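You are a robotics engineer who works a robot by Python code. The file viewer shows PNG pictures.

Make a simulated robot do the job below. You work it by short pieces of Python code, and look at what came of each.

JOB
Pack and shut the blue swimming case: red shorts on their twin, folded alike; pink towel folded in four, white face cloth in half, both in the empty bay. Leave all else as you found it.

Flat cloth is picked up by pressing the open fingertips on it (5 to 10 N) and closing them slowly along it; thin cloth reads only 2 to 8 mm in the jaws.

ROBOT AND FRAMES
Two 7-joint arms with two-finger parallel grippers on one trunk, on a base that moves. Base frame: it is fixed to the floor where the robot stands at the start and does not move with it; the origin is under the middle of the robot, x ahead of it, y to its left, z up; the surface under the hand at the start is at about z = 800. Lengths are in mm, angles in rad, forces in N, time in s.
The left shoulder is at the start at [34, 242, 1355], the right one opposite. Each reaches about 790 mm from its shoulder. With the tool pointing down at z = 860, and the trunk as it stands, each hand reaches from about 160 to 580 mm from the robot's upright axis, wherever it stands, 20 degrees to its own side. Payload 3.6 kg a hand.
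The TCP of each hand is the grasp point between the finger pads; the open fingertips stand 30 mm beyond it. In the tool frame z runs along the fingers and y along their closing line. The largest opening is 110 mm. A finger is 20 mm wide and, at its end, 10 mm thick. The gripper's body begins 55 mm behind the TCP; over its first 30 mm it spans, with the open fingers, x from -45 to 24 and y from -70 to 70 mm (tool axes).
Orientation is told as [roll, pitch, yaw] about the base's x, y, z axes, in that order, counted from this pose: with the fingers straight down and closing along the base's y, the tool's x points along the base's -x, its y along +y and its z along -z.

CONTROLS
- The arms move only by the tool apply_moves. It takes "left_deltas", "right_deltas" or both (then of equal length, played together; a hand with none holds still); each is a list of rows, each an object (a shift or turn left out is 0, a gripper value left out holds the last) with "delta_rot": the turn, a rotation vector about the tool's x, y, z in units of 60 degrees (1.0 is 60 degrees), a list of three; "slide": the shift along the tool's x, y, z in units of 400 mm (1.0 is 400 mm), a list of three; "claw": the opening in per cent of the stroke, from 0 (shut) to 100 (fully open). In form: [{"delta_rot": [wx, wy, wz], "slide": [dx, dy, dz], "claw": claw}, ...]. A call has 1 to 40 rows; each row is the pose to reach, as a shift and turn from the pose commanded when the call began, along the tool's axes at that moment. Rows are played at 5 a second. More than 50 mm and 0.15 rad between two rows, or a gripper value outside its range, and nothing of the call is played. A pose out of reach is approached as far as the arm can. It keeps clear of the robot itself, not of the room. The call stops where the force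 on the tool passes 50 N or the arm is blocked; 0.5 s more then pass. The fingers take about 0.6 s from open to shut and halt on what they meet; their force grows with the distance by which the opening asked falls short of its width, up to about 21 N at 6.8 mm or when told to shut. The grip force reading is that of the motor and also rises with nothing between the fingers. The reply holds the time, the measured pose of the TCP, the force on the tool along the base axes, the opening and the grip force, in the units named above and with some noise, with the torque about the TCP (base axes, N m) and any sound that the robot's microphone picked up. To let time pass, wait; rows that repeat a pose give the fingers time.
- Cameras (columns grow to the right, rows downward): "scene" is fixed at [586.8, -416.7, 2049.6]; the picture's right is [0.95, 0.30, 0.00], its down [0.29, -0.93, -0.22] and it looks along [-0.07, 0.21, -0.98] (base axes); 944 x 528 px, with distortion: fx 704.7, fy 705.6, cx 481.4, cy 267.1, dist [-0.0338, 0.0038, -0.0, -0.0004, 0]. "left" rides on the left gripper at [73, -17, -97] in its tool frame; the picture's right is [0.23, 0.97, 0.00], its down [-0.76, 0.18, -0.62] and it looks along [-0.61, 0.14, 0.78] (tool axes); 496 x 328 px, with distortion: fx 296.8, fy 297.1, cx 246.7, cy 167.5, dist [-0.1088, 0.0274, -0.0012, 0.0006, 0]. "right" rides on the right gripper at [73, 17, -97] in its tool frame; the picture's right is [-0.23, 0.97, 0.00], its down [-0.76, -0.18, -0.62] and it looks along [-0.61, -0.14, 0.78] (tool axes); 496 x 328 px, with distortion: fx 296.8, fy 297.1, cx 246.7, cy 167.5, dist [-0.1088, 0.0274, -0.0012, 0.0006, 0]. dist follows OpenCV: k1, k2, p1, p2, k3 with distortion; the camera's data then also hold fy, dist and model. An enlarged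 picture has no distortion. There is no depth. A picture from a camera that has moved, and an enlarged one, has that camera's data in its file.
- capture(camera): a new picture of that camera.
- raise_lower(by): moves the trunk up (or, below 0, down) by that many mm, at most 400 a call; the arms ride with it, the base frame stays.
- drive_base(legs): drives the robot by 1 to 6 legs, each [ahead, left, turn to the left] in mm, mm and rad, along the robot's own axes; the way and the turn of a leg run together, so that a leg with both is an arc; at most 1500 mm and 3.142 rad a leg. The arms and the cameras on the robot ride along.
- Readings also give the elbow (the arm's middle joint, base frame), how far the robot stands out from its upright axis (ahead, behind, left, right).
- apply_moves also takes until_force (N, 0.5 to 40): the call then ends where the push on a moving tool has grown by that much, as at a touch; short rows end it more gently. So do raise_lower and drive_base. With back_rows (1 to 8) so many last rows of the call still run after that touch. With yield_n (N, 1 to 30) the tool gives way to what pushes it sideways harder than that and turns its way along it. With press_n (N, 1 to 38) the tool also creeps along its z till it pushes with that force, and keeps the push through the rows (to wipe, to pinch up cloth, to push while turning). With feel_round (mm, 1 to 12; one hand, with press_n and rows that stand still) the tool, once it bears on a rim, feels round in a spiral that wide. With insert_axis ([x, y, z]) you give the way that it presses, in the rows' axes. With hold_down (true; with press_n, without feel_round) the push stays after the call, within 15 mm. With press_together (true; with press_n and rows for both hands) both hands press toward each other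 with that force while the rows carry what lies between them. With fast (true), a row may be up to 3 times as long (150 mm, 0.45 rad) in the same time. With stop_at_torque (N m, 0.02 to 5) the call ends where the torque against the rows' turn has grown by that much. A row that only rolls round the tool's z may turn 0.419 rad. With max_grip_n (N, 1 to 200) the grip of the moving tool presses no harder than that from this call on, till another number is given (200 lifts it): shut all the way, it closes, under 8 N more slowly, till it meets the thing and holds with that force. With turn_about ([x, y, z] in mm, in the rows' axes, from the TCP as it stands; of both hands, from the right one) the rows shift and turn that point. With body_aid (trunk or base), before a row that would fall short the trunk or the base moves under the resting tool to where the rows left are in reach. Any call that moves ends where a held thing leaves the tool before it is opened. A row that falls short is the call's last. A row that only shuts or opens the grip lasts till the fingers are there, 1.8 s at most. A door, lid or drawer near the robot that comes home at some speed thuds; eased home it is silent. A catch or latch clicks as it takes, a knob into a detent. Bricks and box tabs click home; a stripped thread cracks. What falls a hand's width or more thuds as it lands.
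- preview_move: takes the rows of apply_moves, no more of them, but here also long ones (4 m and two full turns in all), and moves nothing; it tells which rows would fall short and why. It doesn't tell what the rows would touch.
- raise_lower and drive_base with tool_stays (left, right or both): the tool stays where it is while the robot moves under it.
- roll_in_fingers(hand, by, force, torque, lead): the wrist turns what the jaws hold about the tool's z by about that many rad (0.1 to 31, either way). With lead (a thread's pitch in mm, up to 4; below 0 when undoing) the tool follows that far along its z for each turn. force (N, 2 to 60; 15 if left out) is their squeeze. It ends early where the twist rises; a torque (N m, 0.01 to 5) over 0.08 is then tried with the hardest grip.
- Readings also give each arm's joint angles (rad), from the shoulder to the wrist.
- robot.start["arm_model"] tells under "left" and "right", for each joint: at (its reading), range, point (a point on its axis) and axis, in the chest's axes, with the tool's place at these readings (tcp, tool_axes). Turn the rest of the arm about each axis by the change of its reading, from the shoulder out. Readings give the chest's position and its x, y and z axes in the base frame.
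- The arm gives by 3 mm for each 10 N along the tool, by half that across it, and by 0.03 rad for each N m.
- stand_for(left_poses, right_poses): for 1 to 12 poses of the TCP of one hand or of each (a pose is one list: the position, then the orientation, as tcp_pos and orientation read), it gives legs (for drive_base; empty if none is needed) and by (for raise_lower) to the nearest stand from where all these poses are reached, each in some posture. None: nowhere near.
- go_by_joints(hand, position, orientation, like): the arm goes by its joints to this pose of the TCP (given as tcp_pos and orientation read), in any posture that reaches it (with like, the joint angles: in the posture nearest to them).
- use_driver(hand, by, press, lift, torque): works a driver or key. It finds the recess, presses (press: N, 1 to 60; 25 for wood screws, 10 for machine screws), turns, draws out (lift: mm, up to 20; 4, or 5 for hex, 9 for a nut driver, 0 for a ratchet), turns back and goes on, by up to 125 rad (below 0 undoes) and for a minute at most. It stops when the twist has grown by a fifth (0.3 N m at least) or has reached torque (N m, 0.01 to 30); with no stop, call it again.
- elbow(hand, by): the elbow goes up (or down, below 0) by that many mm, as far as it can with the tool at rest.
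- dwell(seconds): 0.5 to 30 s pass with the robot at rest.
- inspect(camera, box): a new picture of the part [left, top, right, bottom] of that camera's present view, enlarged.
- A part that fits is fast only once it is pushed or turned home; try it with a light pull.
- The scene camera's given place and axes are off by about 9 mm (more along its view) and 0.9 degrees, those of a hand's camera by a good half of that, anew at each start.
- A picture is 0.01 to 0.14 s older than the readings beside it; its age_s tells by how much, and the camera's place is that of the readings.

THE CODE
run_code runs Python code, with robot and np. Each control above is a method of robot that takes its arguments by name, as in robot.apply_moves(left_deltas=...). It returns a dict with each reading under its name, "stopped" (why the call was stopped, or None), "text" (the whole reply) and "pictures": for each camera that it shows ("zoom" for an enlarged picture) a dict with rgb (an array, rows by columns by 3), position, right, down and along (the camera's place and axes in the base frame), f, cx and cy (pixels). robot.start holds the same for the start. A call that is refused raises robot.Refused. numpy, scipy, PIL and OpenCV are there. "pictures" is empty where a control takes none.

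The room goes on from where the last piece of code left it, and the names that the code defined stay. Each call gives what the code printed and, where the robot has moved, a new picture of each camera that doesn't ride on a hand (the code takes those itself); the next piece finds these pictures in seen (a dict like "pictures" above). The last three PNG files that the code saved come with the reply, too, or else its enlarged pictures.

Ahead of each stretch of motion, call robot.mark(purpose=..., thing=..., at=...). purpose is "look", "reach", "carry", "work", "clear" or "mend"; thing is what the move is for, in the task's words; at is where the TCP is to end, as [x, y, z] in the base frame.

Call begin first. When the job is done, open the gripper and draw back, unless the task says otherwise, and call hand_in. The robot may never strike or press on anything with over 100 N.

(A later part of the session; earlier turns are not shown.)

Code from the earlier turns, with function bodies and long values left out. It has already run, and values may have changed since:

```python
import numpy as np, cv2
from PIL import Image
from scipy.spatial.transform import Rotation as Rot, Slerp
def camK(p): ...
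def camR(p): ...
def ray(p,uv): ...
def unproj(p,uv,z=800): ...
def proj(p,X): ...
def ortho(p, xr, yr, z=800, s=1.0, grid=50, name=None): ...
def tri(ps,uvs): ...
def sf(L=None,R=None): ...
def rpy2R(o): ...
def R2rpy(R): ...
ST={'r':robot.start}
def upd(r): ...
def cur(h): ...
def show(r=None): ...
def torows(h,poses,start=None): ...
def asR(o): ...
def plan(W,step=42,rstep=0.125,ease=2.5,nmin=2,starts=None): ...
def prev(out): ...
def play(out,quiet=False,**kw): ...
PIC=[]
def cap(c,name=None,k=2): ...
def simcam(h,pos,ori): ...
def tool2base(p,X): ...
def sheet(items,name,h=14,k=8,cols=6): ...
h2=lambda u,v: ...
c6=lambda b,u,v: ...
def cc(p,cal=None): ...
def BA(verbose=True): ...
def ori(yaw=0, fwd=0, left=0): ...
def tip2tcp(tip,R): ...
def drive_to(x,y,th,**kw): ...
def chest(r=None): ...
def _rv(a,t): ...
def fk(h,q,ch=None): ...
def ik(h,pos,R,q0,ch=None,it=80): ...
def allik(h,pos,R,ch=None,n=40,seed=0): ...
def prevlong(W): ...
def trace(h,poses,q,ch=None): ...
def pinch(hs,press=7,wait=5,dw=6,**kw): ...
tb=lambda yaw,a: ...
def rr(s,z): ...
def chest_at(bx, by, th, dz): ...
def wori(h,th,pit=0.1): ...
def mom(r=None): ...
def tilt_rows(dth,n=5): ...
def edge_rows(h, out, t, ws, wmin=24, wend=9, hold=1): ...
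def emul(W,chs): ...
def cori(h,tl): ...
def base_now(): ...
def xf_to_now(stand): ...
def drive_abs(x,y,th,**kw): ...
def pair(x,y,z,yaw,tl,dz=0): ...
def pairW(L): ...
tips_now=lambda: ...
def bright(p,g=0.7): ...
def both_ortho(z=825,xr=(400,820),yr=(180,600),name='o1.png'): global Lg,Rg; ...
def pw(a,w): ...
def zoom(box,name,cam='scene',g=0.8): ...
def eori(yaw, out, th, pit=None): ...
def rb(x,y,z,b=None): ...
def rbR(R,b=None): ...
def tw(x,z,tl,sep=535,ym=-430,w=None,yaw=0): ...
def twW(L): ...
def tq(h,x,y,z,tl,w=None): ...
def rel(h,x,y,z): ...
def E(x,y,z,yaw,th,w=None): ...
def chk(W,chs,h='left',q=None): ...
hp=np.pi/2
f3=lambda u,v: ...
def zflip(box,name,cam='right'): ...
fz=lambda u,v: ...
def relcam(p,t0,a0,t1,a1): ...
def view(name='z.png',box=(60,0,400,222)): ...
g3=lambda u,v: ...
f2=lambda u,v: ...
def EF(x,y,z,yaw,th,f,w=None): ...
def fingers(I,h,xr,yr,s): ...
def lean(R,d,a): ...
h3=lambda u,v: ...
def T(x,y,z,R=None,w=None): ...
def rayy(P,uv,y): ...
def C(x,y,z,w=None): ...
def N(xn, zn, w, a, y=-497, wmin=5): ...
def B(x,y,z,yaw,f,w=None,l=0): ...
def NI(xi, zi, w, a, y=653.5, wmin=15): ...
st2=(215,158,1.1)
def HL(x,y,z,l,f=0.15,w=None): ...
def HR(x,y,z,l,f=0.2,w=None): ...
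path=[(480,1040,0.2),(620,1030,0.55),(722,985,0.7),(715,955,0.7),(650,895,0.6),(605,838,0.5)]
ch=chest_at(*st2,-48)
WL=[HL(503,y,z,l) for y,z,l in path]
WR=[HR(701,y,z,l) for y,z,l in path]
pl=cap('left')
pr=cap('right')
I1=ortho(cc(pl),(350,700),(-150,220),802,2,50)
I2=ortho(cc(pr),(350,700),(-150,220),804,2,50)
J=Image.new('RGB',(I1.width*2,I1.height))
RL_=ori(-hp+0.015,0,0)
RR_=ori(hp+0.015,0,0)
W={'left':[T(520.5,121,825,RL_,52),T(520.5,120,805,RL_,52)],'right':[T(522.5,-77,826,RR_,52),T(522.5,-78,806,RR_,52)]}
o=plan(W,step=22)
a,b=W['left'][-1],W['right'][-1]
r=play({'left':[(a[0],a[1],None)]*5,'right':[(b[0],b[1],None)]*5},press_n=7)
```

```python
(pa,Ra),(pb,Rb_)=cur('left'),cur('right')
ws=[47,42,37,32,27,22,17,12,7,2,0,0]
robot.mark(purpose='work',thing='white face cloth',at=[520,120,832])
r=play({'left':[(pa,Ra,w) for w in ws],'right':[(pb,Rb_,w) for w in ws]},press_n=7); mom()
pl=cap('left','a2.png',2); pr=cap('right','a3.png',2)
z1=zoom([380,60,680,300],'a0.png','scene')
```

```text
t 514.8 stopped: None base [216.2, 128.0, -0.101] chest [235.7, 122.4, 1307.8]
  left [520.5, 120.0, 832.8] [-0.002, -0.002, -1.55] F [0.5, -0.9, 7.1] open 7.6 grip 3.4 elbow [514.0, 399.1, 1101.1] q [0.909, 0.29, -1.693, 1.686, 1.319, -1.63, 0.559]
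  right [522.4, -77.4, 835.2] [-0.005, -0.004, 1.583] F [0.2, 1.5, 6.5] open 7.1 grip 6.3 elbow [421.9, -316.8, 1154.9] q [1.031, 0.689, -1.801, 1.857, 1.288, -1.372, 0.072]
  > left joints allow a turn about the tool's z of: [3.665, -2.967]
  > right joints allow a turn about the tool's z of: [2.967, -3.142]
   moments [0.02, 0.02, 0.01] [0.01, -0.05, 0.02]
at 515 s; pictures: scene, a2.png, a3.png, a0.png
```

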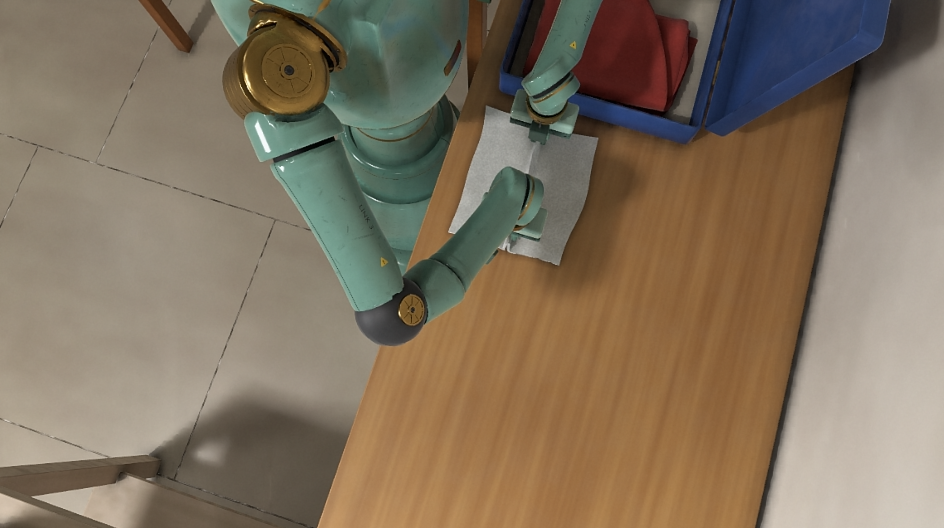

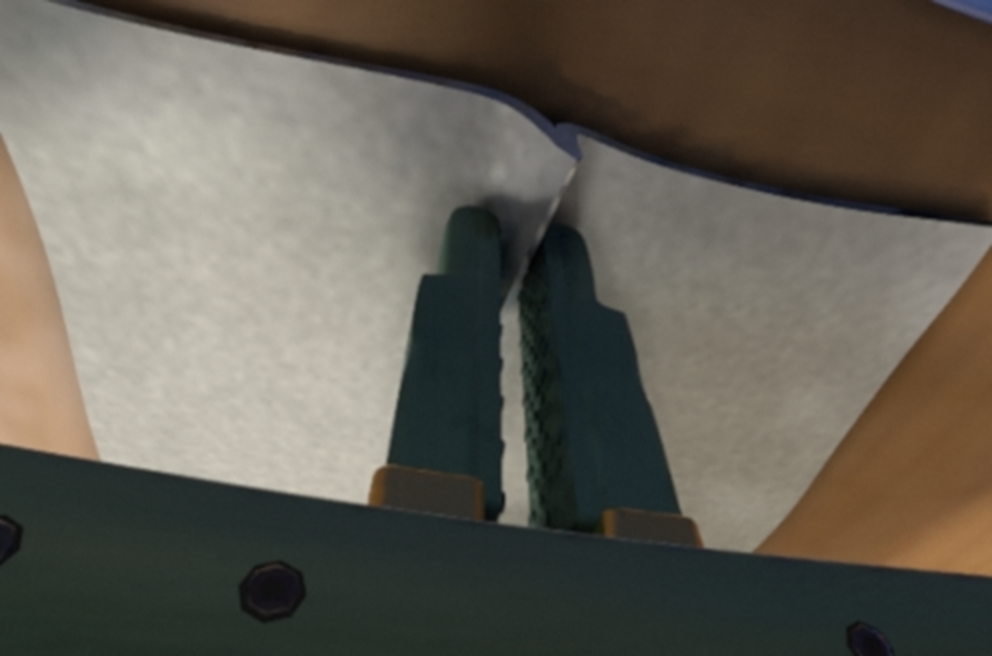

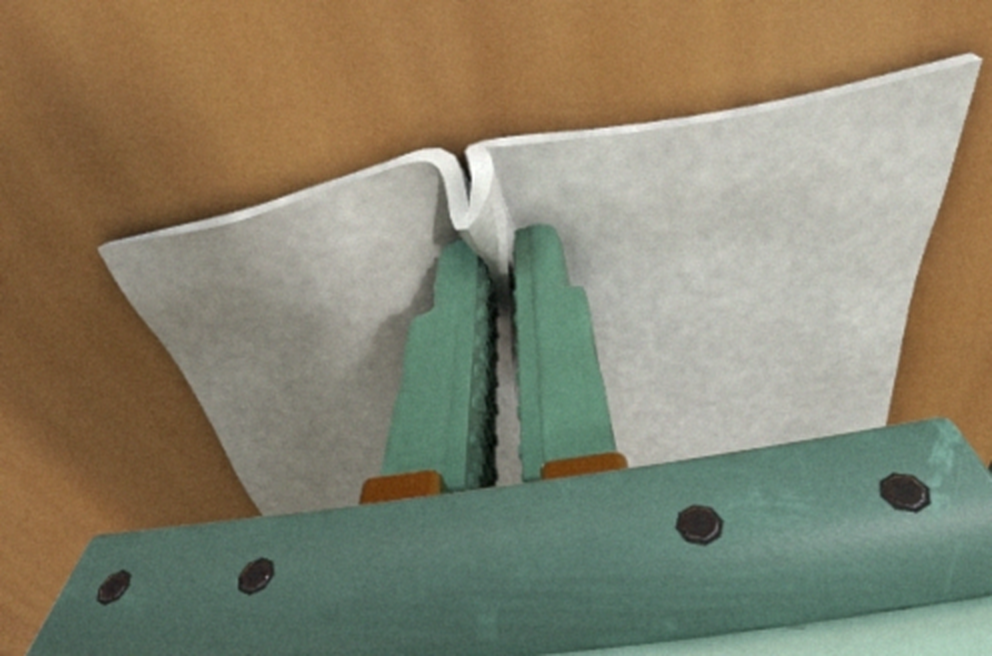

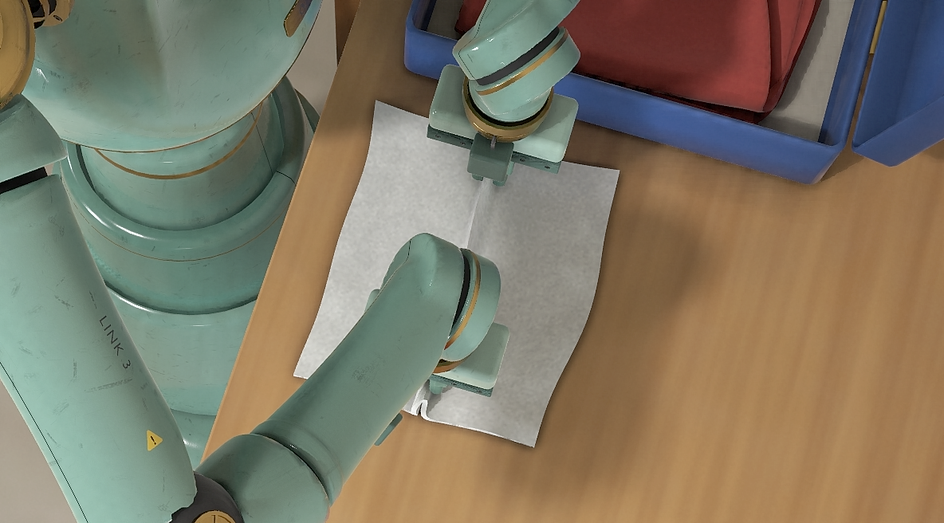

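```python
W={'left':[T(520.5,120,815,RL_,0),T(520.5,120,900,RL_,0),T(521,118,1005,RL_,0)],'right':[T(522.5,-78,817,RR_,0),T(522.5,-78,902,RR_,0),T(523,-80,1007,RR_,0)]}
o=plan(W,step=30,ease=4); 
o={h:[(p,R,0) for p,R,w in v] for h,v in o.items()}
r=prev(o)
robot.mark(purpose='carry',thing='white face cloth',at=[521,118,1035])
if 'every row' in r['text']:
    r=play(o); mom()
pl=cap('left','a2.png',2); pr=cap('right','a3.png',2)
z1=zoom([380,60,680,300],'a0.png','scene')
```

```text
10 rows; every row is in reach
t 517.3 stopped: None base [216.2, 128.0, -0.101] chest [236.6, 122.3, 1307.7]
  left [521.0, 117.8, 1032.6] [-0.004, 0.0, -1.557] F [0.2, -1.3, 0.1] open 4.4 grip 20.7 elbow [580.0, 400.9, 1224.0] q [1.36, 0.321, -1.602, 2.089, 1.925, -1.948, 0.949]
  right [523.5, -79.5, 1033.9] [0.004, 0.0, 1.585] F [-0.5, 1.0, -0.1] open 6.3 grip 4.1 elbow [438.0, -352.0, 1268.3] q [1.482, 0.827, -1.714, 2.271, 1.864, -1.738, 0.314]
  > left joints allow a turn about the tool's z of: [4.363, -2.094]
  > right joints allow a turn about the tool's z of: [2.793, -3.665]
   moments [-0.01, 0.03, -0.01] [0.05, -0.07, 0.01]
at 518 s; pictures: scene, a2.png, a3.png, a0.png
```

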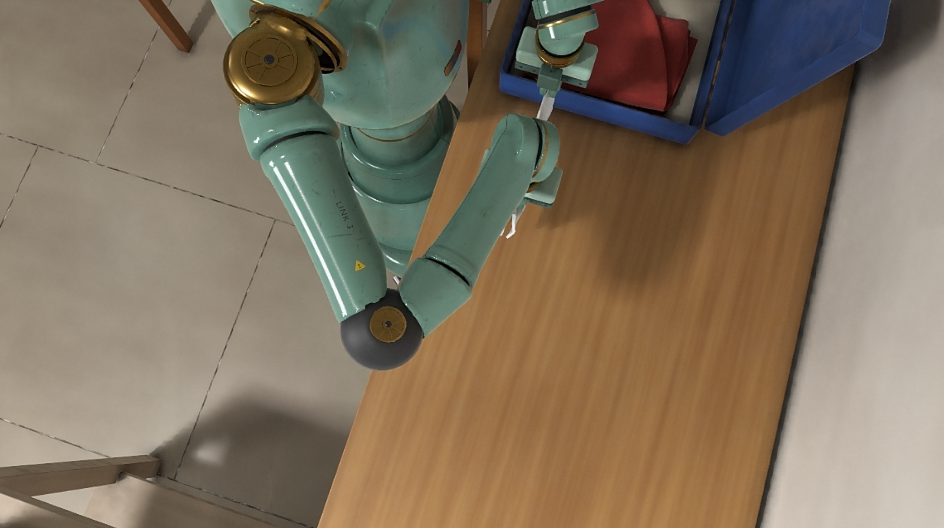

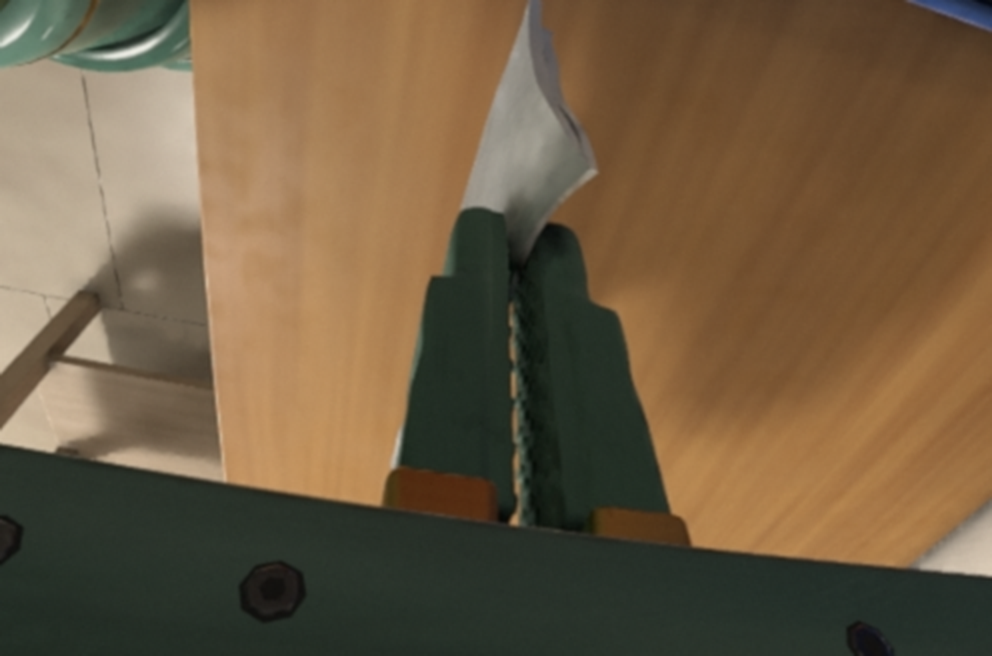

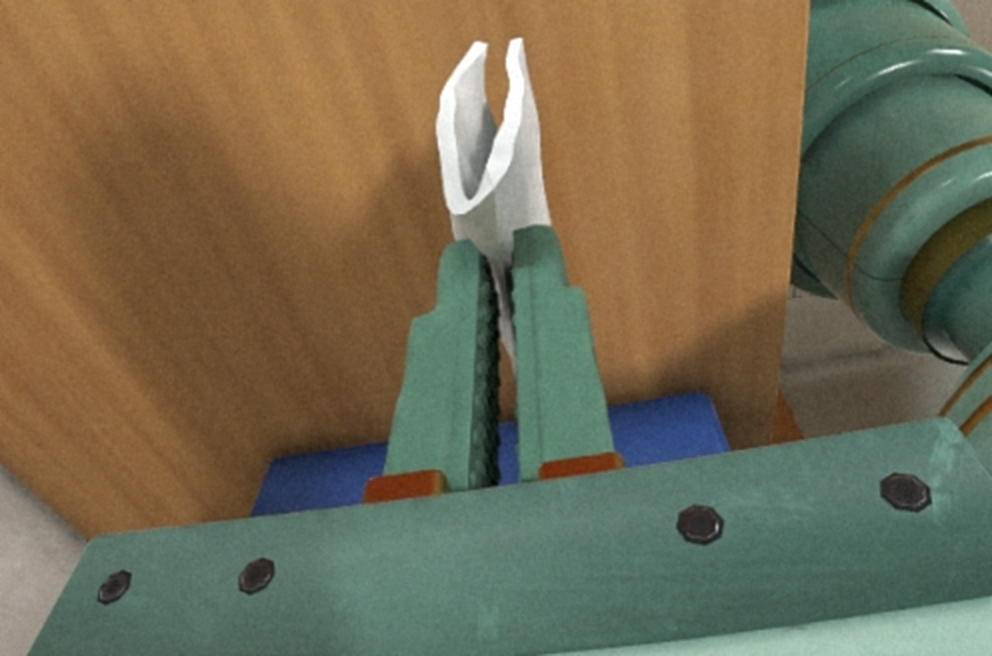

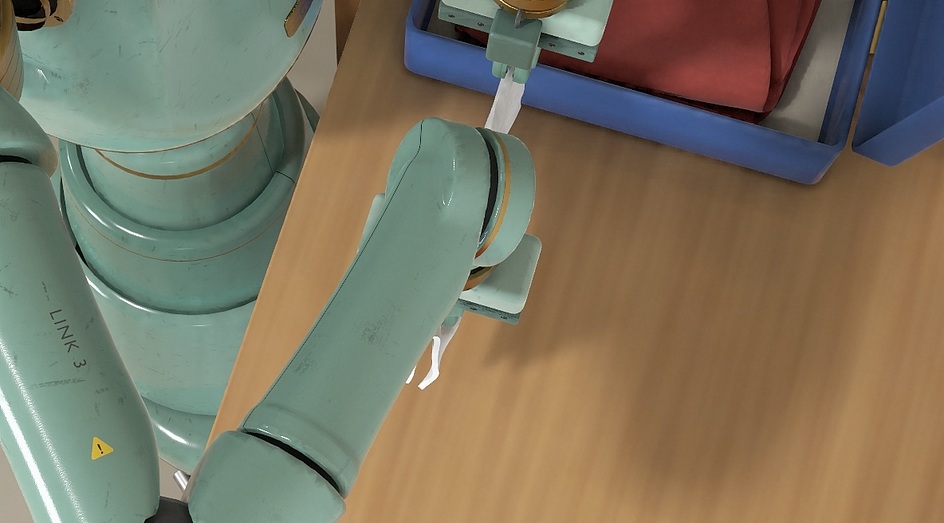

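```python
from scipy.spatial import ConvexHull
poly=np.array([(197,100),(172,185),(122,258),(28,254),(-190,130),(-280,60),(-280,-60),(-190,-130),(28,-254),(122,-258),(172,-185),(197,-100)],float)
def segd(p,a,b):
    t=np.clip((p-a)@(b-a)/((b-a)@(b-a)),0,1); return np.linalg.norm(p-a-t*(b-a))
def clear(x,y,t):
    M=np.array([[np.cos(t),-np.sin(t)],[np.sin(t),np.cos(t)]]); Q=poly@M.T+[x,y]
    return min(segd(np.array(c,float),Q[i],Q[(i+1)%len(Q)]) for c in [(274,402),(294,402),(313,402)] for i in range(len(Q)))
def leg(a,b):
    d=Rot.from_rotvec([0,0,-a[2]]).apply([b[0]-a[0],b[1]-a[1],0]); dth=b[2]-a[2]
    if abs(dth)>1e-3: d=Rot.from_rotvec([0,0,-dth/2]).apply(d)*(dth/2)/np.sin(dth/2)
    return [float(d[0]),float(d[1]),float(dth)]
def sim(a,L):
    x,y,t=a; out=[]
    for l in L:
        for i in range(20):
            tm=t+l[2]/40; x+=(l[0]*np.cos(tm)-l[1]*np.sin(tm))/20; y+=(l[0]*np.sin(tm)+l[1]*np.cos(tm))/20; t+=l[2]/20
            out.append(clear(x,y,t))
    return np.array(out).round(0),(x,y,t)
b0=tuple(ST['r']['robot x, y, heading']); print(b0,base_now(),clear(*b0))
for P1,P2 in [((205,80,0.3),(215,155,1.1)),((200,72,0.45),(215,155,1.1))]:
    L=[leg(b0,P1),leg(P1,P2)]; print(np.round(L,2).tolist()); print(sim(b0,L))
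```

```text
(216.2, 128.0, -0.101) [211.  124.9  -0.1] 24.32957791459899
[[-16.02, -46.96, 0.4], [57.49, 52.3, 0.8]]
(array([26., 27., 28., 28., 28., 28., 28., 28., 28., 30., 29., 30., 32., 32., 33., 34., 37., 40., 44., 49., 50., 52., 52., 53., 52., 52., 50., 50.,
       51., 52., 53., 53., 53., 52., 50., 49., 49., 50., 50., 50.]), (np.float64(215.00047909441284), np.float64(155.004196218916), 1.1000000000000005))
[[-26.0, -53.0, 0.55], [70.02, 49.67, 0.65]]
(array([26., 27., 27., 26., 25., 24., 26., 25., 26., 26., 27., 30., 35., 41., 48., 54., 60., 66., 71., 77., 75., 74., 72., 70., 68., 67., 67., 66.,
       66., 65., 63., 62., 60., 57., 55., 53., 53., 52., 51., 50.]), (np.float64(215.00014783855875), np.float64(155.00188193208143), 1.0999999999999996))
at 518 s; pictures: none, as the robot has not moved
```

```python
W={'left':[T(525,116.5,1040,ori(-hp+0.015,0.08,0),0)],'right':[T(527,-78,1042,ori(hp+0.015,0.08,0),0)]}
o=plan(W,step=30); o={h:[(p,R,0) for p,R,w in v] for h,v in o.items()}
robot.mark(purpose='carry',thing='white face cloth',at=[330,440,1070])
r=play(o)
if not r['stopped']:
    P1,P2=(205,80,0.3),(215,155,1.1)
    r=upd(robot.drive_base(legs=[leg(b0,P1),leg(P1,P2)])); show(r)
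pl=cap('left','a2.png',2); pr=cap('right','a3.png',2)
print(tips_now(),base_now())
```

```text
t 519.1 stopped: None base [216.2, 128.0, -0.101] chest [236.4, 122.2, 1307.7]
  left [522.9, 116.1, 1070.0] [0.078, 0.002, -1.557] F [0.1, -0.5, 0.2] open 4.4 grip 20.7 elbow [588.0, 394.0, 1260.9] q [1.485, 0.298, -1.606, 2.149, 1.988, -1.974, 1.042]
  right [524.5, -79.0, 1072.3] [-0.08, 0.005, 1.585] F [-0.6, 0.7, -0.1] open 6.3 grip 3.9 elbow [436.0, -356.1, 1291.1] q [1.58, 0.845, -1.691, 2.354, 1.906, -1.778, 0.391]
  > left joints allow a turn about the tool's z of: [4.538, -2.094]
  > right joints allow a turn about the tool's z of: [2.618, -3.491]
t 523.2 stopped: None base [215.3, 151.1, 1.105] chest [222.5, 172.2, 1307.6]
  left [330.7, 437.8, 1069.7] [0.08, 0.002, -0.353] F [0.7, 0.0, 0.0] open 4.4 grip 21.2 elbow [95.0, 597.0, 1261.0] q [1.485, 0.298, -1.606, 2.15, 1.986, -1.974, 1.042]
  right [513.4, 370.1, 1071.9] [-0.078, 0.005, 2.791] F [-0.5, -0.5, 0.0] open 6.3 grip 3.9 elbow [741.0, 188.0, 1290.9] q [1.58, 0.845, -1.691, 2.354, 1.904, -1.778, 0.391]
[array([ 331.5,  440.1, 1039.8]), array([ 514.3,  372.2, 1042. ])] [210.9 149.2   1.1]
at 524 s; pictures: scene, a2.png, a3.png
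```

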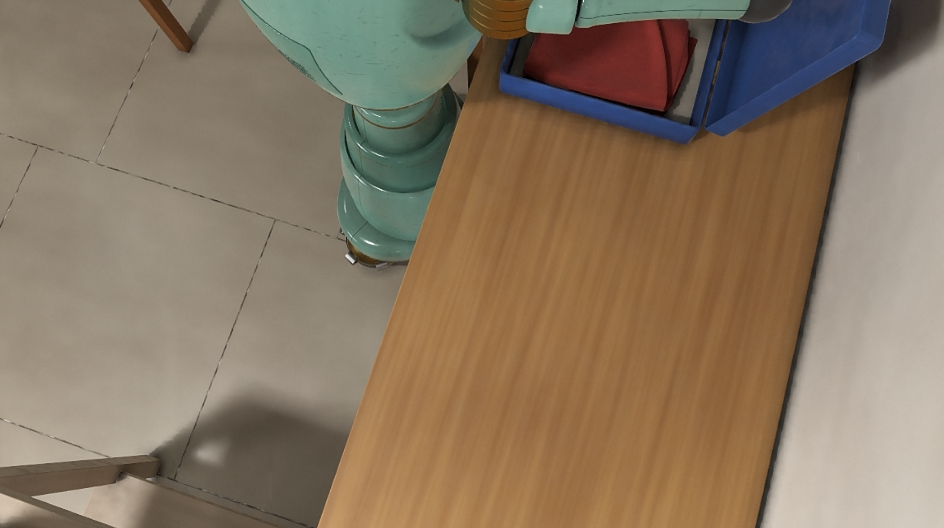

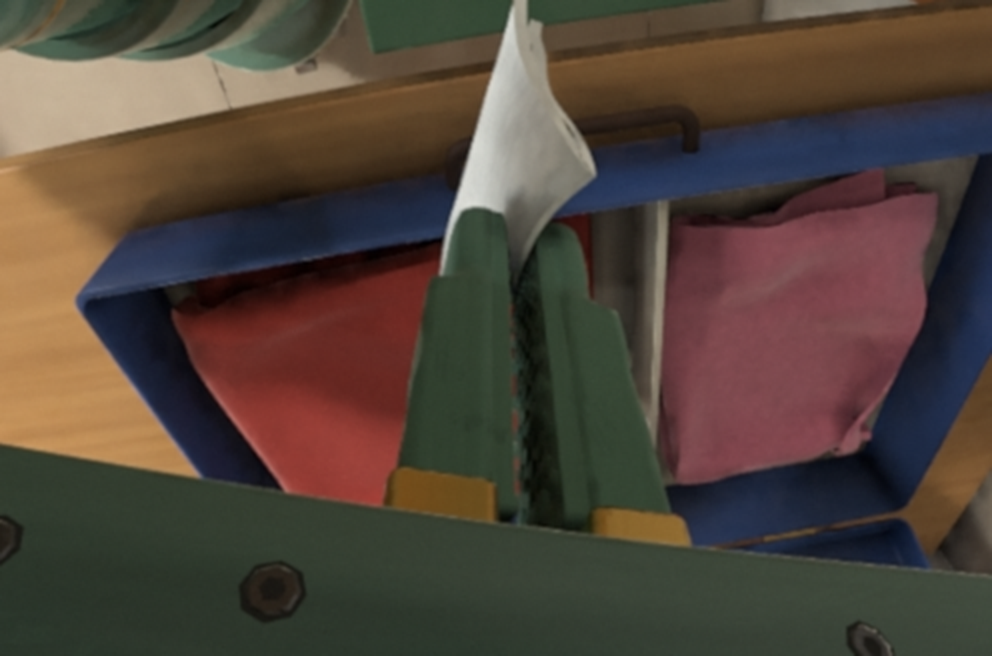

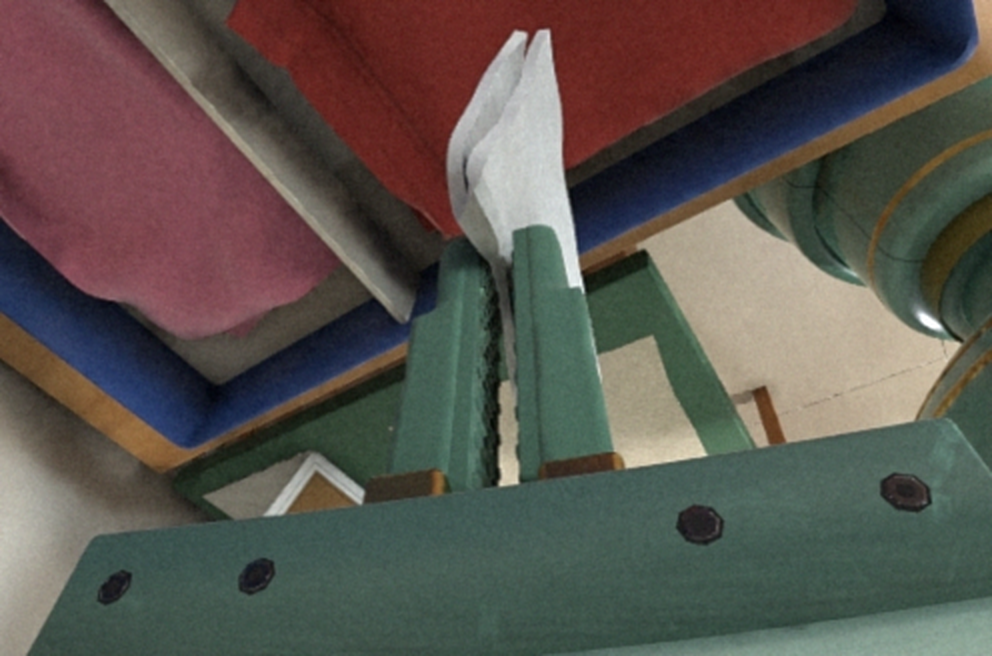

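```python
def H2(cx,cy,z,ang,l,f=0.06,sep=195,w=0):
    # ang: turn of the hand line from the x axis (0 = left hand at -x)
    M=Rot.from_rotvec([0,0,ang]).as_matrix(); L_=Rot.from_rotvec([l,0,0]).as_matrix()
    Rl=M@L_@ori(0,f,0); Rr_=M@L_@ori(np.pi,f,0); c=np.array([cx,cy,z],float)
    return (tip2tcp(c+M@[-sep/2,0,0],Rl),Rl,w),(tip2tcp(c+M@[sep/2,0,2],Rr_),Rr_,w)
def W2h(L): return {'left':[a for a,b in L],'right':[b for a,b in L]}
L1=[H2(490,500,1040,-0.22,0.25,0.03),H2(560,620,1030,-0.07,0.5),H2(596,712,1000,0,0.68),H2(598,722,978,0,0.7)]
L2=[H2(598,720,958,0,0.7),H2(598,699,939,0,0.68),H2(598,668,908,0,0.64),H2(598,632,870,0,0.56),H2(598,606,840,0,0.48)]
o=plan(W2h(L1+L2),step=40); r=prev(o)
o=plan(W2h(L1),step=36); o={h:[(p,R,0) for p,R,w in v] for h,v in o.items()}
print([round(np.linalg.norm(a[0]+30*a[1][:,2]-b[0]-30*b[1][:,2]),1) for a,b in zip(o['left'],o['right'])])
```

```text
17 rows; every row is in reach
[np.float64(195.0), np.float64(195.0), np.float64(195.0), np.float64(195.0), np.float64(195.0), np.float64(194.9), np.float64(194.9), np.float64(195.0), np.float64(195.0), np.float64(195.0), np.float64(195.0), np.float64(195.0), np.float64(195.0)]
at 524 s; pictures: scene
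```

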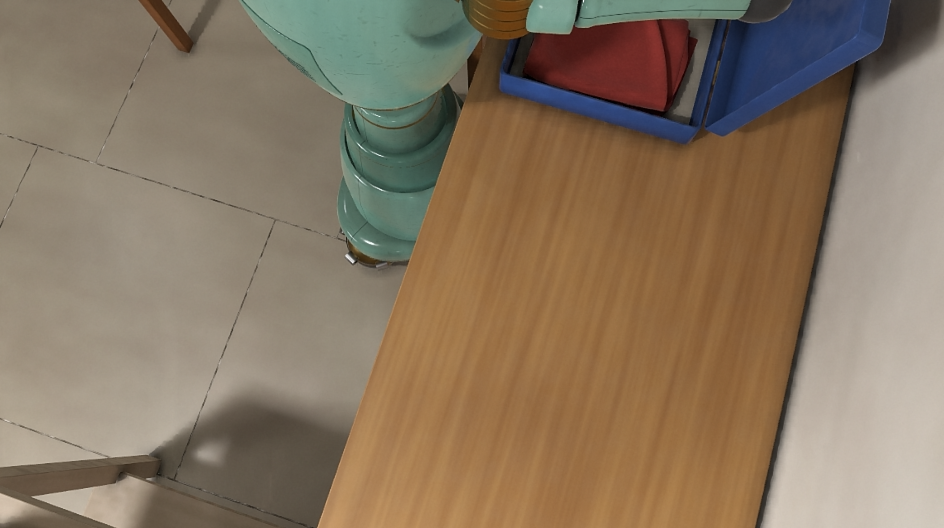

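```python
H2.__defaults__=(0.06,192,0)
L1=[H2(490,500,1040,-0.22,0.25,0.03),H2(560,620,1030,-0.07,0.5),H2(596,712,1000,0,0.68),H2(598,722,978,0,0.7)]
o=plan(W2h(L1),step=36); o={h:[(p,R,0) for p,R,w in v] for h,v in o.items()}
r=prev(o)
robot.mark(purpose='carry',thing='white face cloth',at=[502,592,866])
if 'every row' in r['text']:
    r=play(o)
pl=cap('left','a2.png',2); pr=cap('right','a3.png',2)
print(tips_now())
```

```text
13 rows; every row is in reach
t 528.3 stopped: None base [215.4, 151.0, 1.105] chest [223.0, 172.0, 1307.3]
  left [500.0, 701.9, 1001.2] [0.702, -0.044, -0.036] F [0.4, 0.2, -0.1] open 4.4 grip 21.2 elbow [212.9, 524.1, 1216.1] q [1.339, -0.148, -1.656, 0.827, 1.101, -1.524, 0.522]
  right [692.8, 702.8, 1003.6] [-0.7, 0.045, 3.103] F [-0.1, -0.8, -0.2] open 6.3 grip 3.8 elbow [647.8, 297.0, 1202.9] q [1.258, 0.354, -1.316, 0.82, 1.382, -0.838, -1.314]
  > left joints allow a turn about the tool's z of: [3.491, -2.618]
  > right joints allow a turn about the tool's z of: [4.363, -1.571]
[array([501.7, 721.2, 978.3]), array([694.6, 722.1, 980.7])]
at 528 s; pictures: scene, a2.png, a3.png
```

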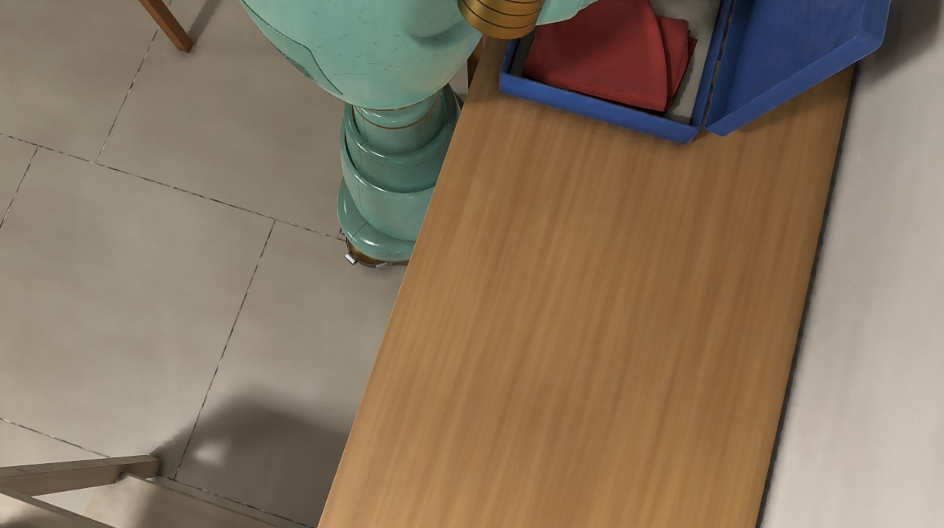

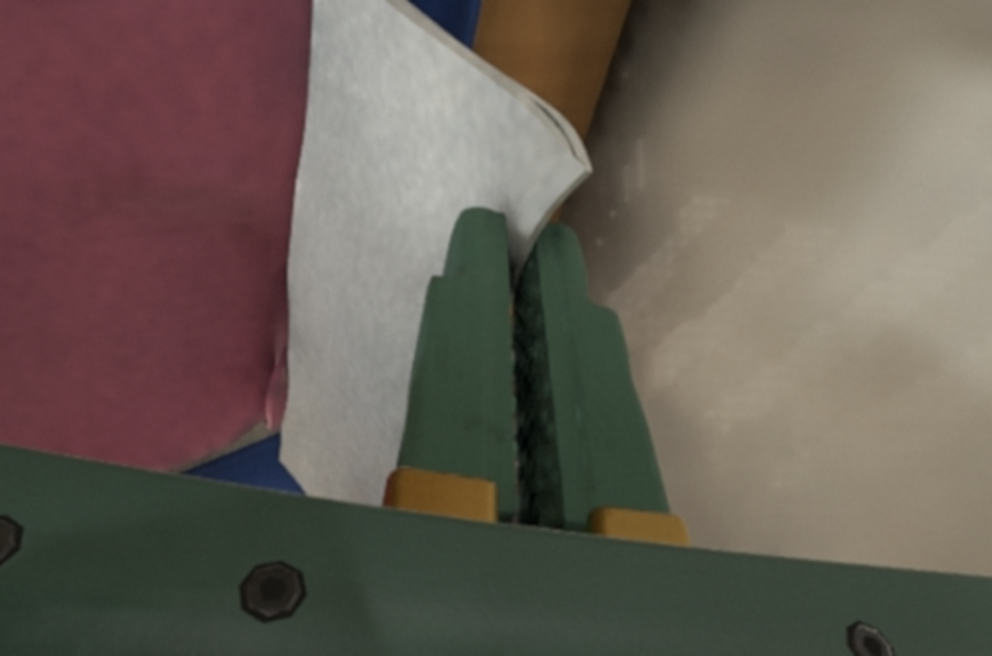

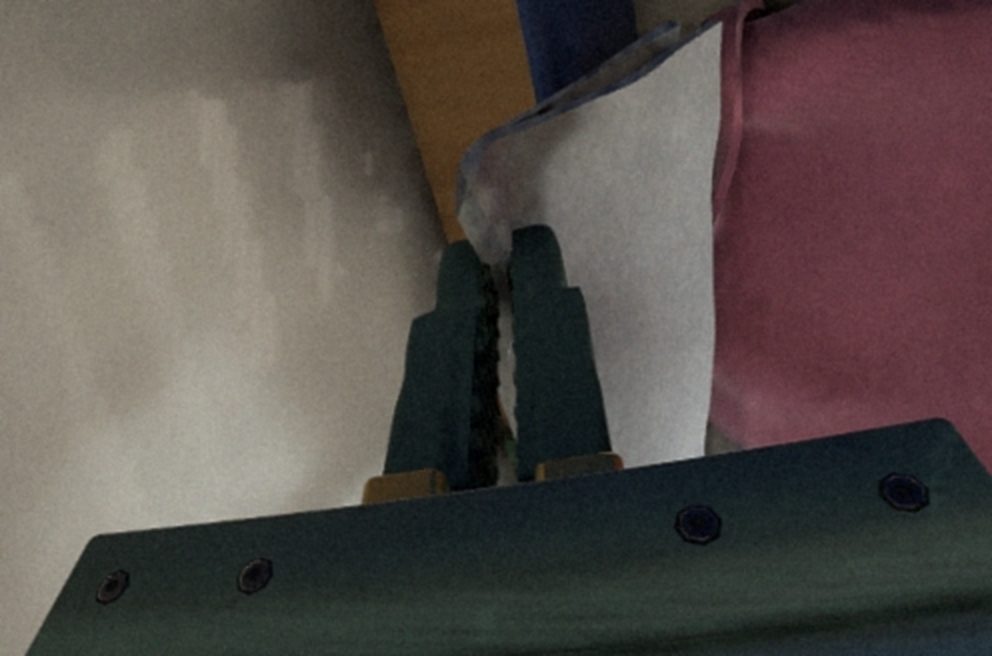

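```python
Lc,Rc=cc(pl),cc(pr)
print('cloth far corner',tri([Lc,Rc],[h2(281,460),h2(721,22)]))
print('towel hump',tri([Lc,Rc],[h2(270,425),h2(752,12)]))
for uv in [(300,170),(290,280),(312,20)]:
    print([unproj(Lc,[h2(*uv)],z).round(0).tolist() for z in (860,870)])
```

```text
cloth far corner (array([723.8, 718.1, 860.9]), [np.float64(0.16161284945214346), np.float64(0.1616128494522914)])
towel hump (array([721.6, 720. , 835.8]), [np.float64(2.932840210555698), np.float64(2.9328402105555846)])
[[[545.0, 729.0, 860.0]], [[539.0, 724.0, 870.0]]]
[[[597.0, 725.0, 860.0]], [[588.0, 721.0, 870.0]]]
[[[490.0, 732.0, 860.0]], [[487.0, 727.0, 870.0]]]
at 528 s; pictures: none, as the robot has not moved
```

```python
L2=[H2(598,714,958,0,0.7),H2(598,694,938,0,0.68),H2(598,662,906,0,0.64),H2(598,626,868,0,0.56),H2(598,600,841,0,0.48)]
o=plan(W2h(L2),step=18,rstep=0.08); o={h:[(p,R,0) for p,R,w in v] for h,v in o.items()}
r=prev(o)
if 'every row' in r['text']:
    r=play(o); mom()
pl=cap('left','a2.png',2); pr=cap('right','a3.png',2)
print(tips_now())
```

```text
12 rows; every row is in reach
t 531.3 stopped: None base [215.4, 151.0, 1.105] chest [222.7, 171.9, 1307.4]
  left [499.5, 586.4, 868.4] [0.478, -0.056, -0.03] F [0.5, 0.2, 1.6] open 4.4 grip 20.8 elbow [221.9, 474.8, 1151.1] q [1.093, -0.248, -1.716, 0.759, 1.077, -1.405, 0.59]
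  right [692.8, 585.9, 869.0] [-0.487, 0.056, 3.11] F [-0.4, -0.2, 0.9] open 6.3 grip 4.5 elbow [676.0, 231.9, 1155.0] q [1.052, 0.539, -1.436, 1.056, 1.265, -0.829, -1.154]
  > left joints allow a turn about the tool's z of: [3.665, -2.618]
  > right joints allow a turn about the tool's z of: [4.363, -1.92]
   moments [0.03, 0.08, 0.04] [0.1, -0.03, 0.0]
[array([501.4, 600.1, 841.8]), array([694.7, 599.9, 842.5])]
at 531 s; pictures: scene, a2.png, a3.png
```

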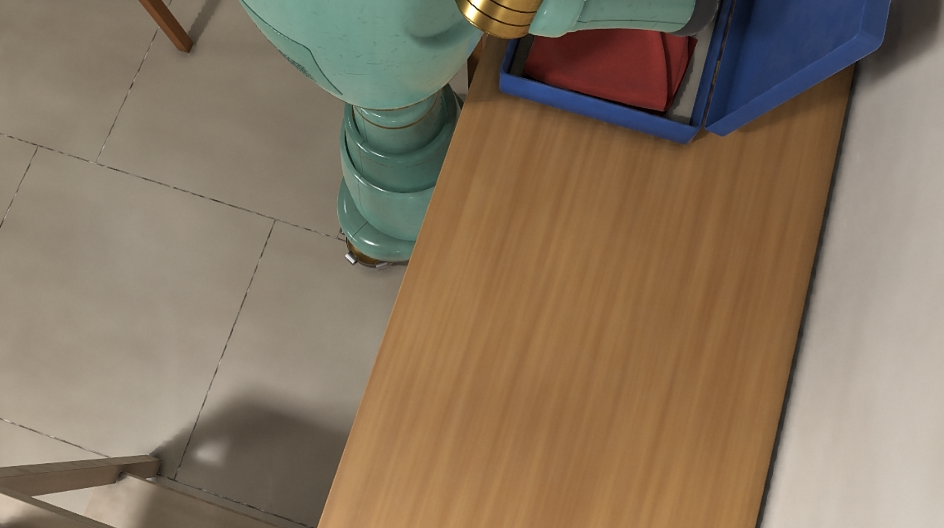

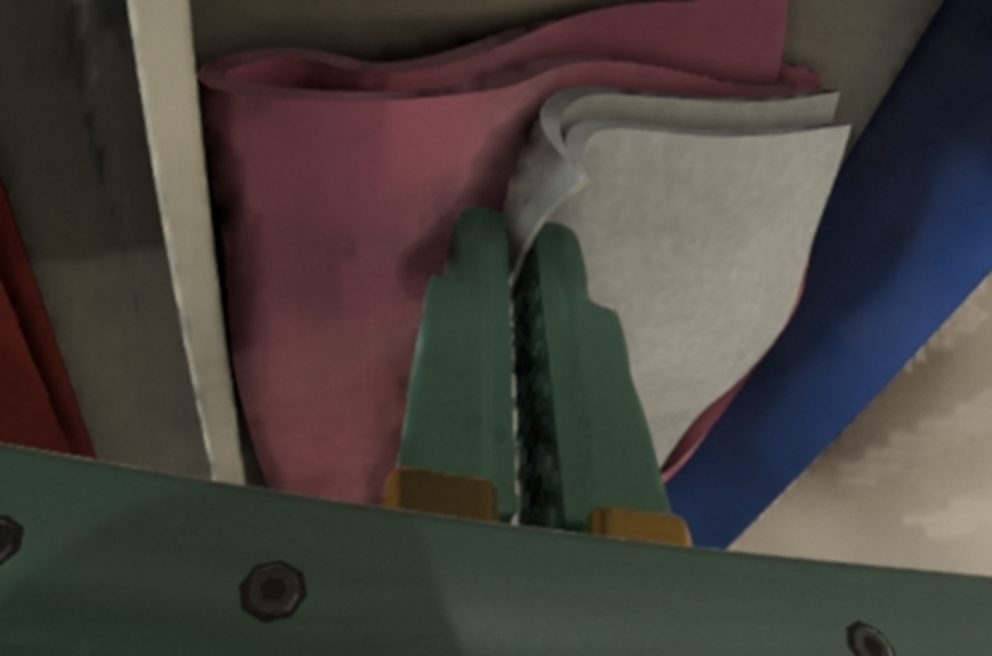

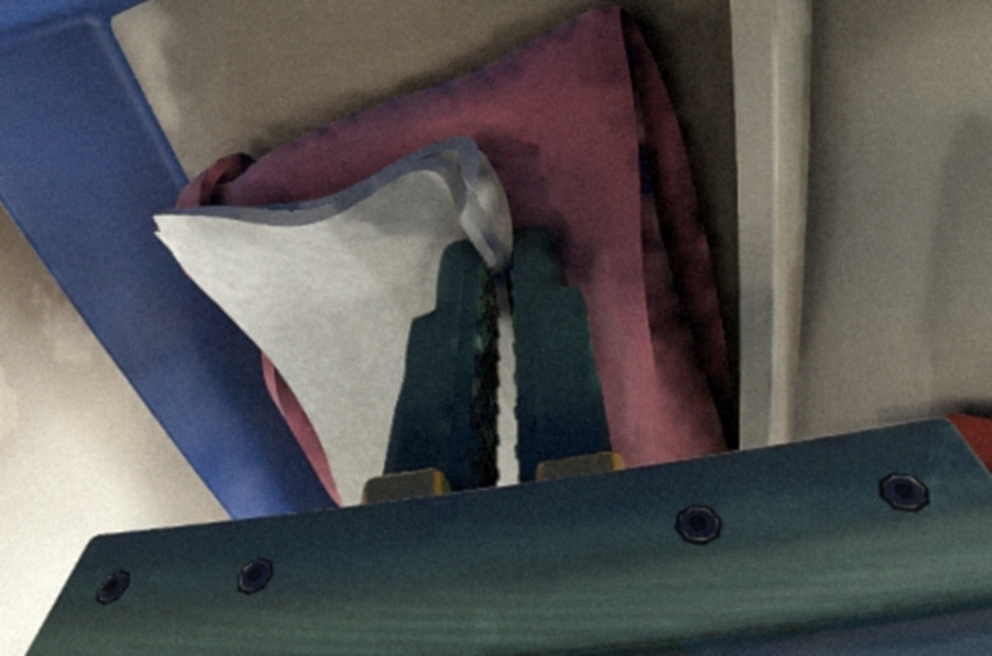

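```python
def O2(yu,zu,w,l):
    we=max(w,5); return H2(598,yu-we/2*np.cos(l),zu-we/2*np.sin(l),0,l,0.06,192,w)
L3=[O2(602,843.5,14,0.44),O2(601,845,22,0.38),O2(599,846,30,0.32),O2(592,848,30,0.32),O2(584,853,28,0.32)]
o=W2h(L3); r=prev(o)
robot.mark(purpose='clear',thing='white face cloth',at=[502,560,880])
if 'every row' in r['text']:
    r=play(o); mom()
pl=cap('left','a2.png',2); pr=cap('right','a3.png',2)
print(tips_now())
```

```text
5 rows; every row is in reach
t 533.0 stopped: None base [215.4, 151.0, 1.105] chest [223.0, 171.9, 1307.4]
  left [500.0, 561.4, 876.9] [0.327, -0.06, -0.023] F [0.4, 0.2, 0.2] open 27.3 grip 0.1 elbow [214.9, 484.0, 1151.8] q [1.094, -0.211, -1.628, 0.846, 1.204, -1.477, 0.559]
  right [691.7, 560.6, 879.3] [-0.318, 0.059, 3.128] F [-0.2, -0.3, 0.1] open 27.3 grip 0.1 elbow [683.8, 231.9, 1168.0] q [1.101, 0.565, -1.459, 1.117, 1.403, -1.072, -1.101]
  > left joints allow a turn about the tool's z of: [3.491, -2.618]
  > right joints allow a turn about the tool's z of: [4.189, -1.92]
   moments [-0.03, 0.05, 0.02] [0.04, -0.02, 0.0]
[array([501.9, 571. , 848.5]), array([693.5, 570. , 850.9])]
at 533 s; pictures: scene, a2.png, a3.png
```

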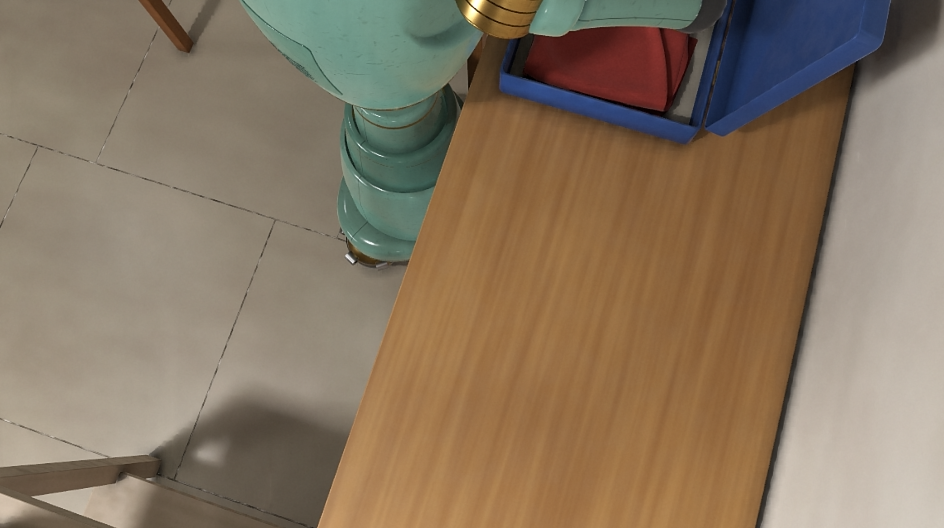

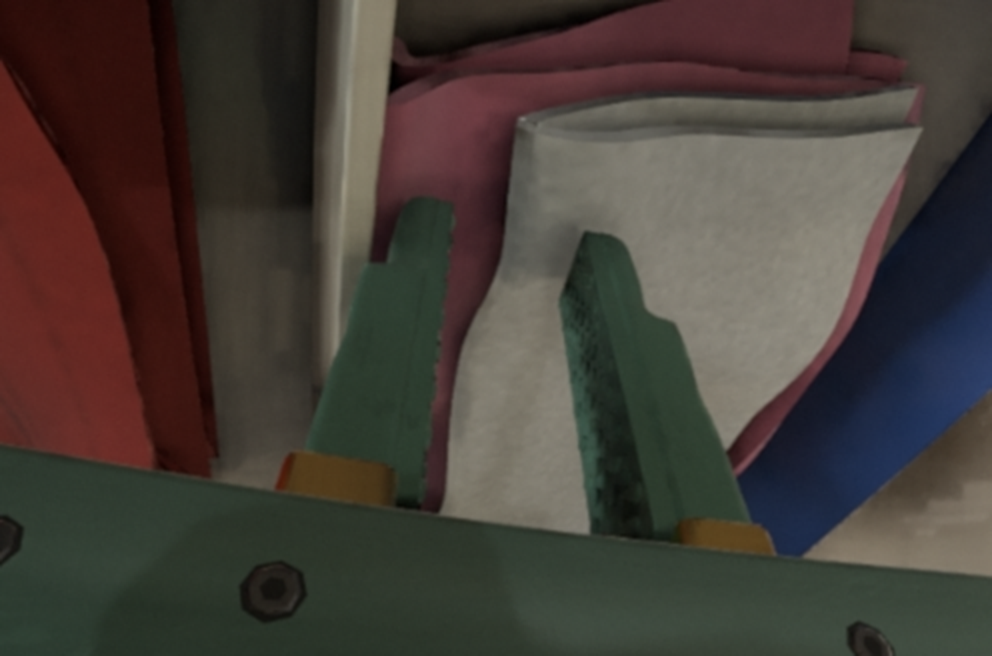

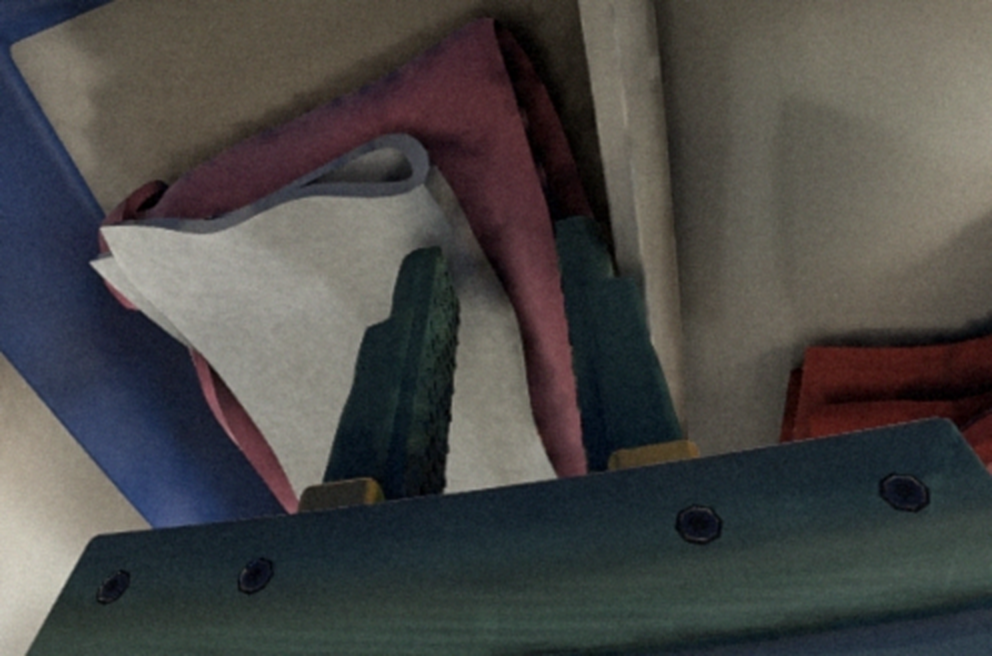

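```python
cands=[(i,p) for i,p in enumerate(PIC) if p['cam']=='right' and abs(p['tcp'][0][1]-247)<5 and p['tcp'][0][2]>1150]
print([i for i,p in cands]); Ph=cc(cands[-1][1])
def rayplane(P,uv,th,off=0):
    v=ray(P,[uv])[0]; o_=np.array(P['position']); n=np.array([np.sin(th),0,np.cos(th)])
    s=(off-(o_-[790,0,873])@n)/(v@n); q=o_+s*v
    return q.round(0),round(float((q-[790,0,873])@[-np.cos(th),0,np.sin(th)]))
for n,uv,off in [('handle bend',(1440,125),22),('handle foot',(1432,170),22),('bar',(1385,122),22),('lid rim top',(1400,178),0),('lid rim top',(1480,180),0),('lid left rim',(1003,225),0),('lid left rim low',(897,605),0)]:
    print(n,[rayplane(Ph,g3(*uv),np.radians(t),off) for t in (105,108,111)])
S=cc(cap('scene'))
for n,uv in [('lid right rim corner low',(706,126)),('lid right outer low',(724,135)),('lid right rim top',(863,32)),('lid right outer top',(882,47))]:
    print(n,rayy(S,uv,193))
z1=zoom([680,0,944,150],'a0.png','scene')
```

```text
[112, 113, 186]
handle bend [(array([ 915.,  458., 1256.]), 402), (array([ 938.,  480., 1257.]), 411), (array([ 961.,  503., 1258.]), 420)]
handle foot [(array([ 911.,  453., 1238.]), 384), (array([ 932.,  474., 1238.]), 390), (array([ 953.,  495., 1237.]), 399)]
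bar [(array([ 916.,  488., 1257.]), 404), (array([ 938.,  512., 1258.]), 412), (array([ 962.,  538., 1259.]), 422)]
lid rim top [(array([ 887.,  445., 1235.]), 374), (array([ 907.,  466., 1234.]), 380), (array([ 928.,  487., 1233.]), 386)]
lid rim top [(array([ 887.,  408., 1236.]), 375), (array([ 908.,  427., 1235.]), 381), (array([ 929.,  446., 1235.]), 387)]
lid left rim [(array([ 873.,  806., 1183.]), 321), (array([ 890.,  844., 1180.]), 323), (array([ 907.,  883., 1177.]), 325)]
lid left rim low [(array([790., 772., 875.]), 2), (array([791., 772., 875.]), 2), (array([791., 773., 874.]), 2)]
lid right rim corner low [798.3 193.  901.2]
lid right outer low [835.2 193.  888.7]
lid right rim top [ 892.8  193.  1255.7]
lid right outer top [ 927.2  193.  1238.3]
at 533 s; pictures: a0.png
```

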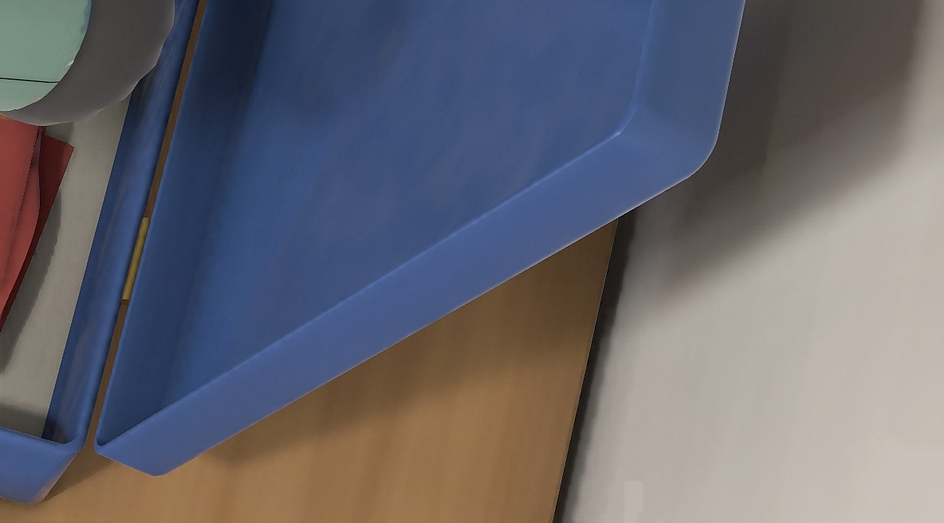

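```python
def RH(phi,ly):
    # closing line in the x-z plane, fingers lean forward by phi, then toward +y by ly about the closing line
    R=ori(hp,phi,0); c=R[:,1]*np.sign(R[0,1]); d=R[:,2]
    M=Rot.from_rotvec(np.cross(d,[0,1.,0])*ly).as_matrix(); return M@R
print(RH(0.6,0.25).round(2))
a0,b0_=H2(598,566,885,0,0.32,0.06,192,30)
W={'left':[a0,(np.array([460,575,985.]),ori(0,0.08,0.28),50),(np.array([380,620,1070.]),ori(0,0.1,0.15),80),(np.array([300,660,1110.]),ori(0,0.12,0.0),105)],
   'right':[b0_,(np.array([690,535,1020.]),ori(np.pi-0.35,0.15,0.32),36),(np.array([720,490,1190.]),ori(hp+0.55,0.4,0.3),42),(np.array([790,462,1305.]),RH(0.6,0.25),46)]}
o=plan(W,step=44,rstep=0.135); r=prev(o)
robot.mark(purpose='reach',thing='lid of the blue swimming case',at=[790,462,1305])
if 'every row' in r['text']:
    r=play(o); mom()
pl=cap('left','a2.png',3); pr=cap('right','a3.png',2)
print(tips_now())
```

```text
[[ 0.1 -0.8  0.6]
 [-1.   0.   0.2]
 [-0.2 -0.6 -0.8]]
14 rows; every row is in reach
t 536.7 stopped: None base [215.3, 151.0, 1.105] chest [222.9, 171.8, 1307.3]
  left [300.8, 660.1, 1110.4] [-0.007, -0.12, 0.003] F [0.5, -0.1, 0.2] open 105.6 grip 0.0 elbow [-3.7, 606.9, 1262.0] q [1.442, 0.616, -1.328, 1.663, 2.079, -1.948, 0.552]
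  right [791.2, 463.3, 1304.9] [-0.613, -0.203, 1.714] F [-0.2, -0.2, -0.2] open 45.4 grip 0.0 elbow [747.0, 148.2, 1367.8] q [1.925, 0.953, -1.485, 1.705, 1.902, -2.178, 0.85]
  > left joints allow a turn about the tool's z of: [4.014, -2.618]
  > right joints allow a turn about the tool's z of: [2.269, -4.014]
   moments [0.0, 0.06, 0.01] [0.03, -0.02, 0.0]
[array([ 304.4,  659.9, 1080.6]), array([ 807.6,  470.7, 1280.9])]
at 537 s; pictures: scene, a2.png, a3.png
```

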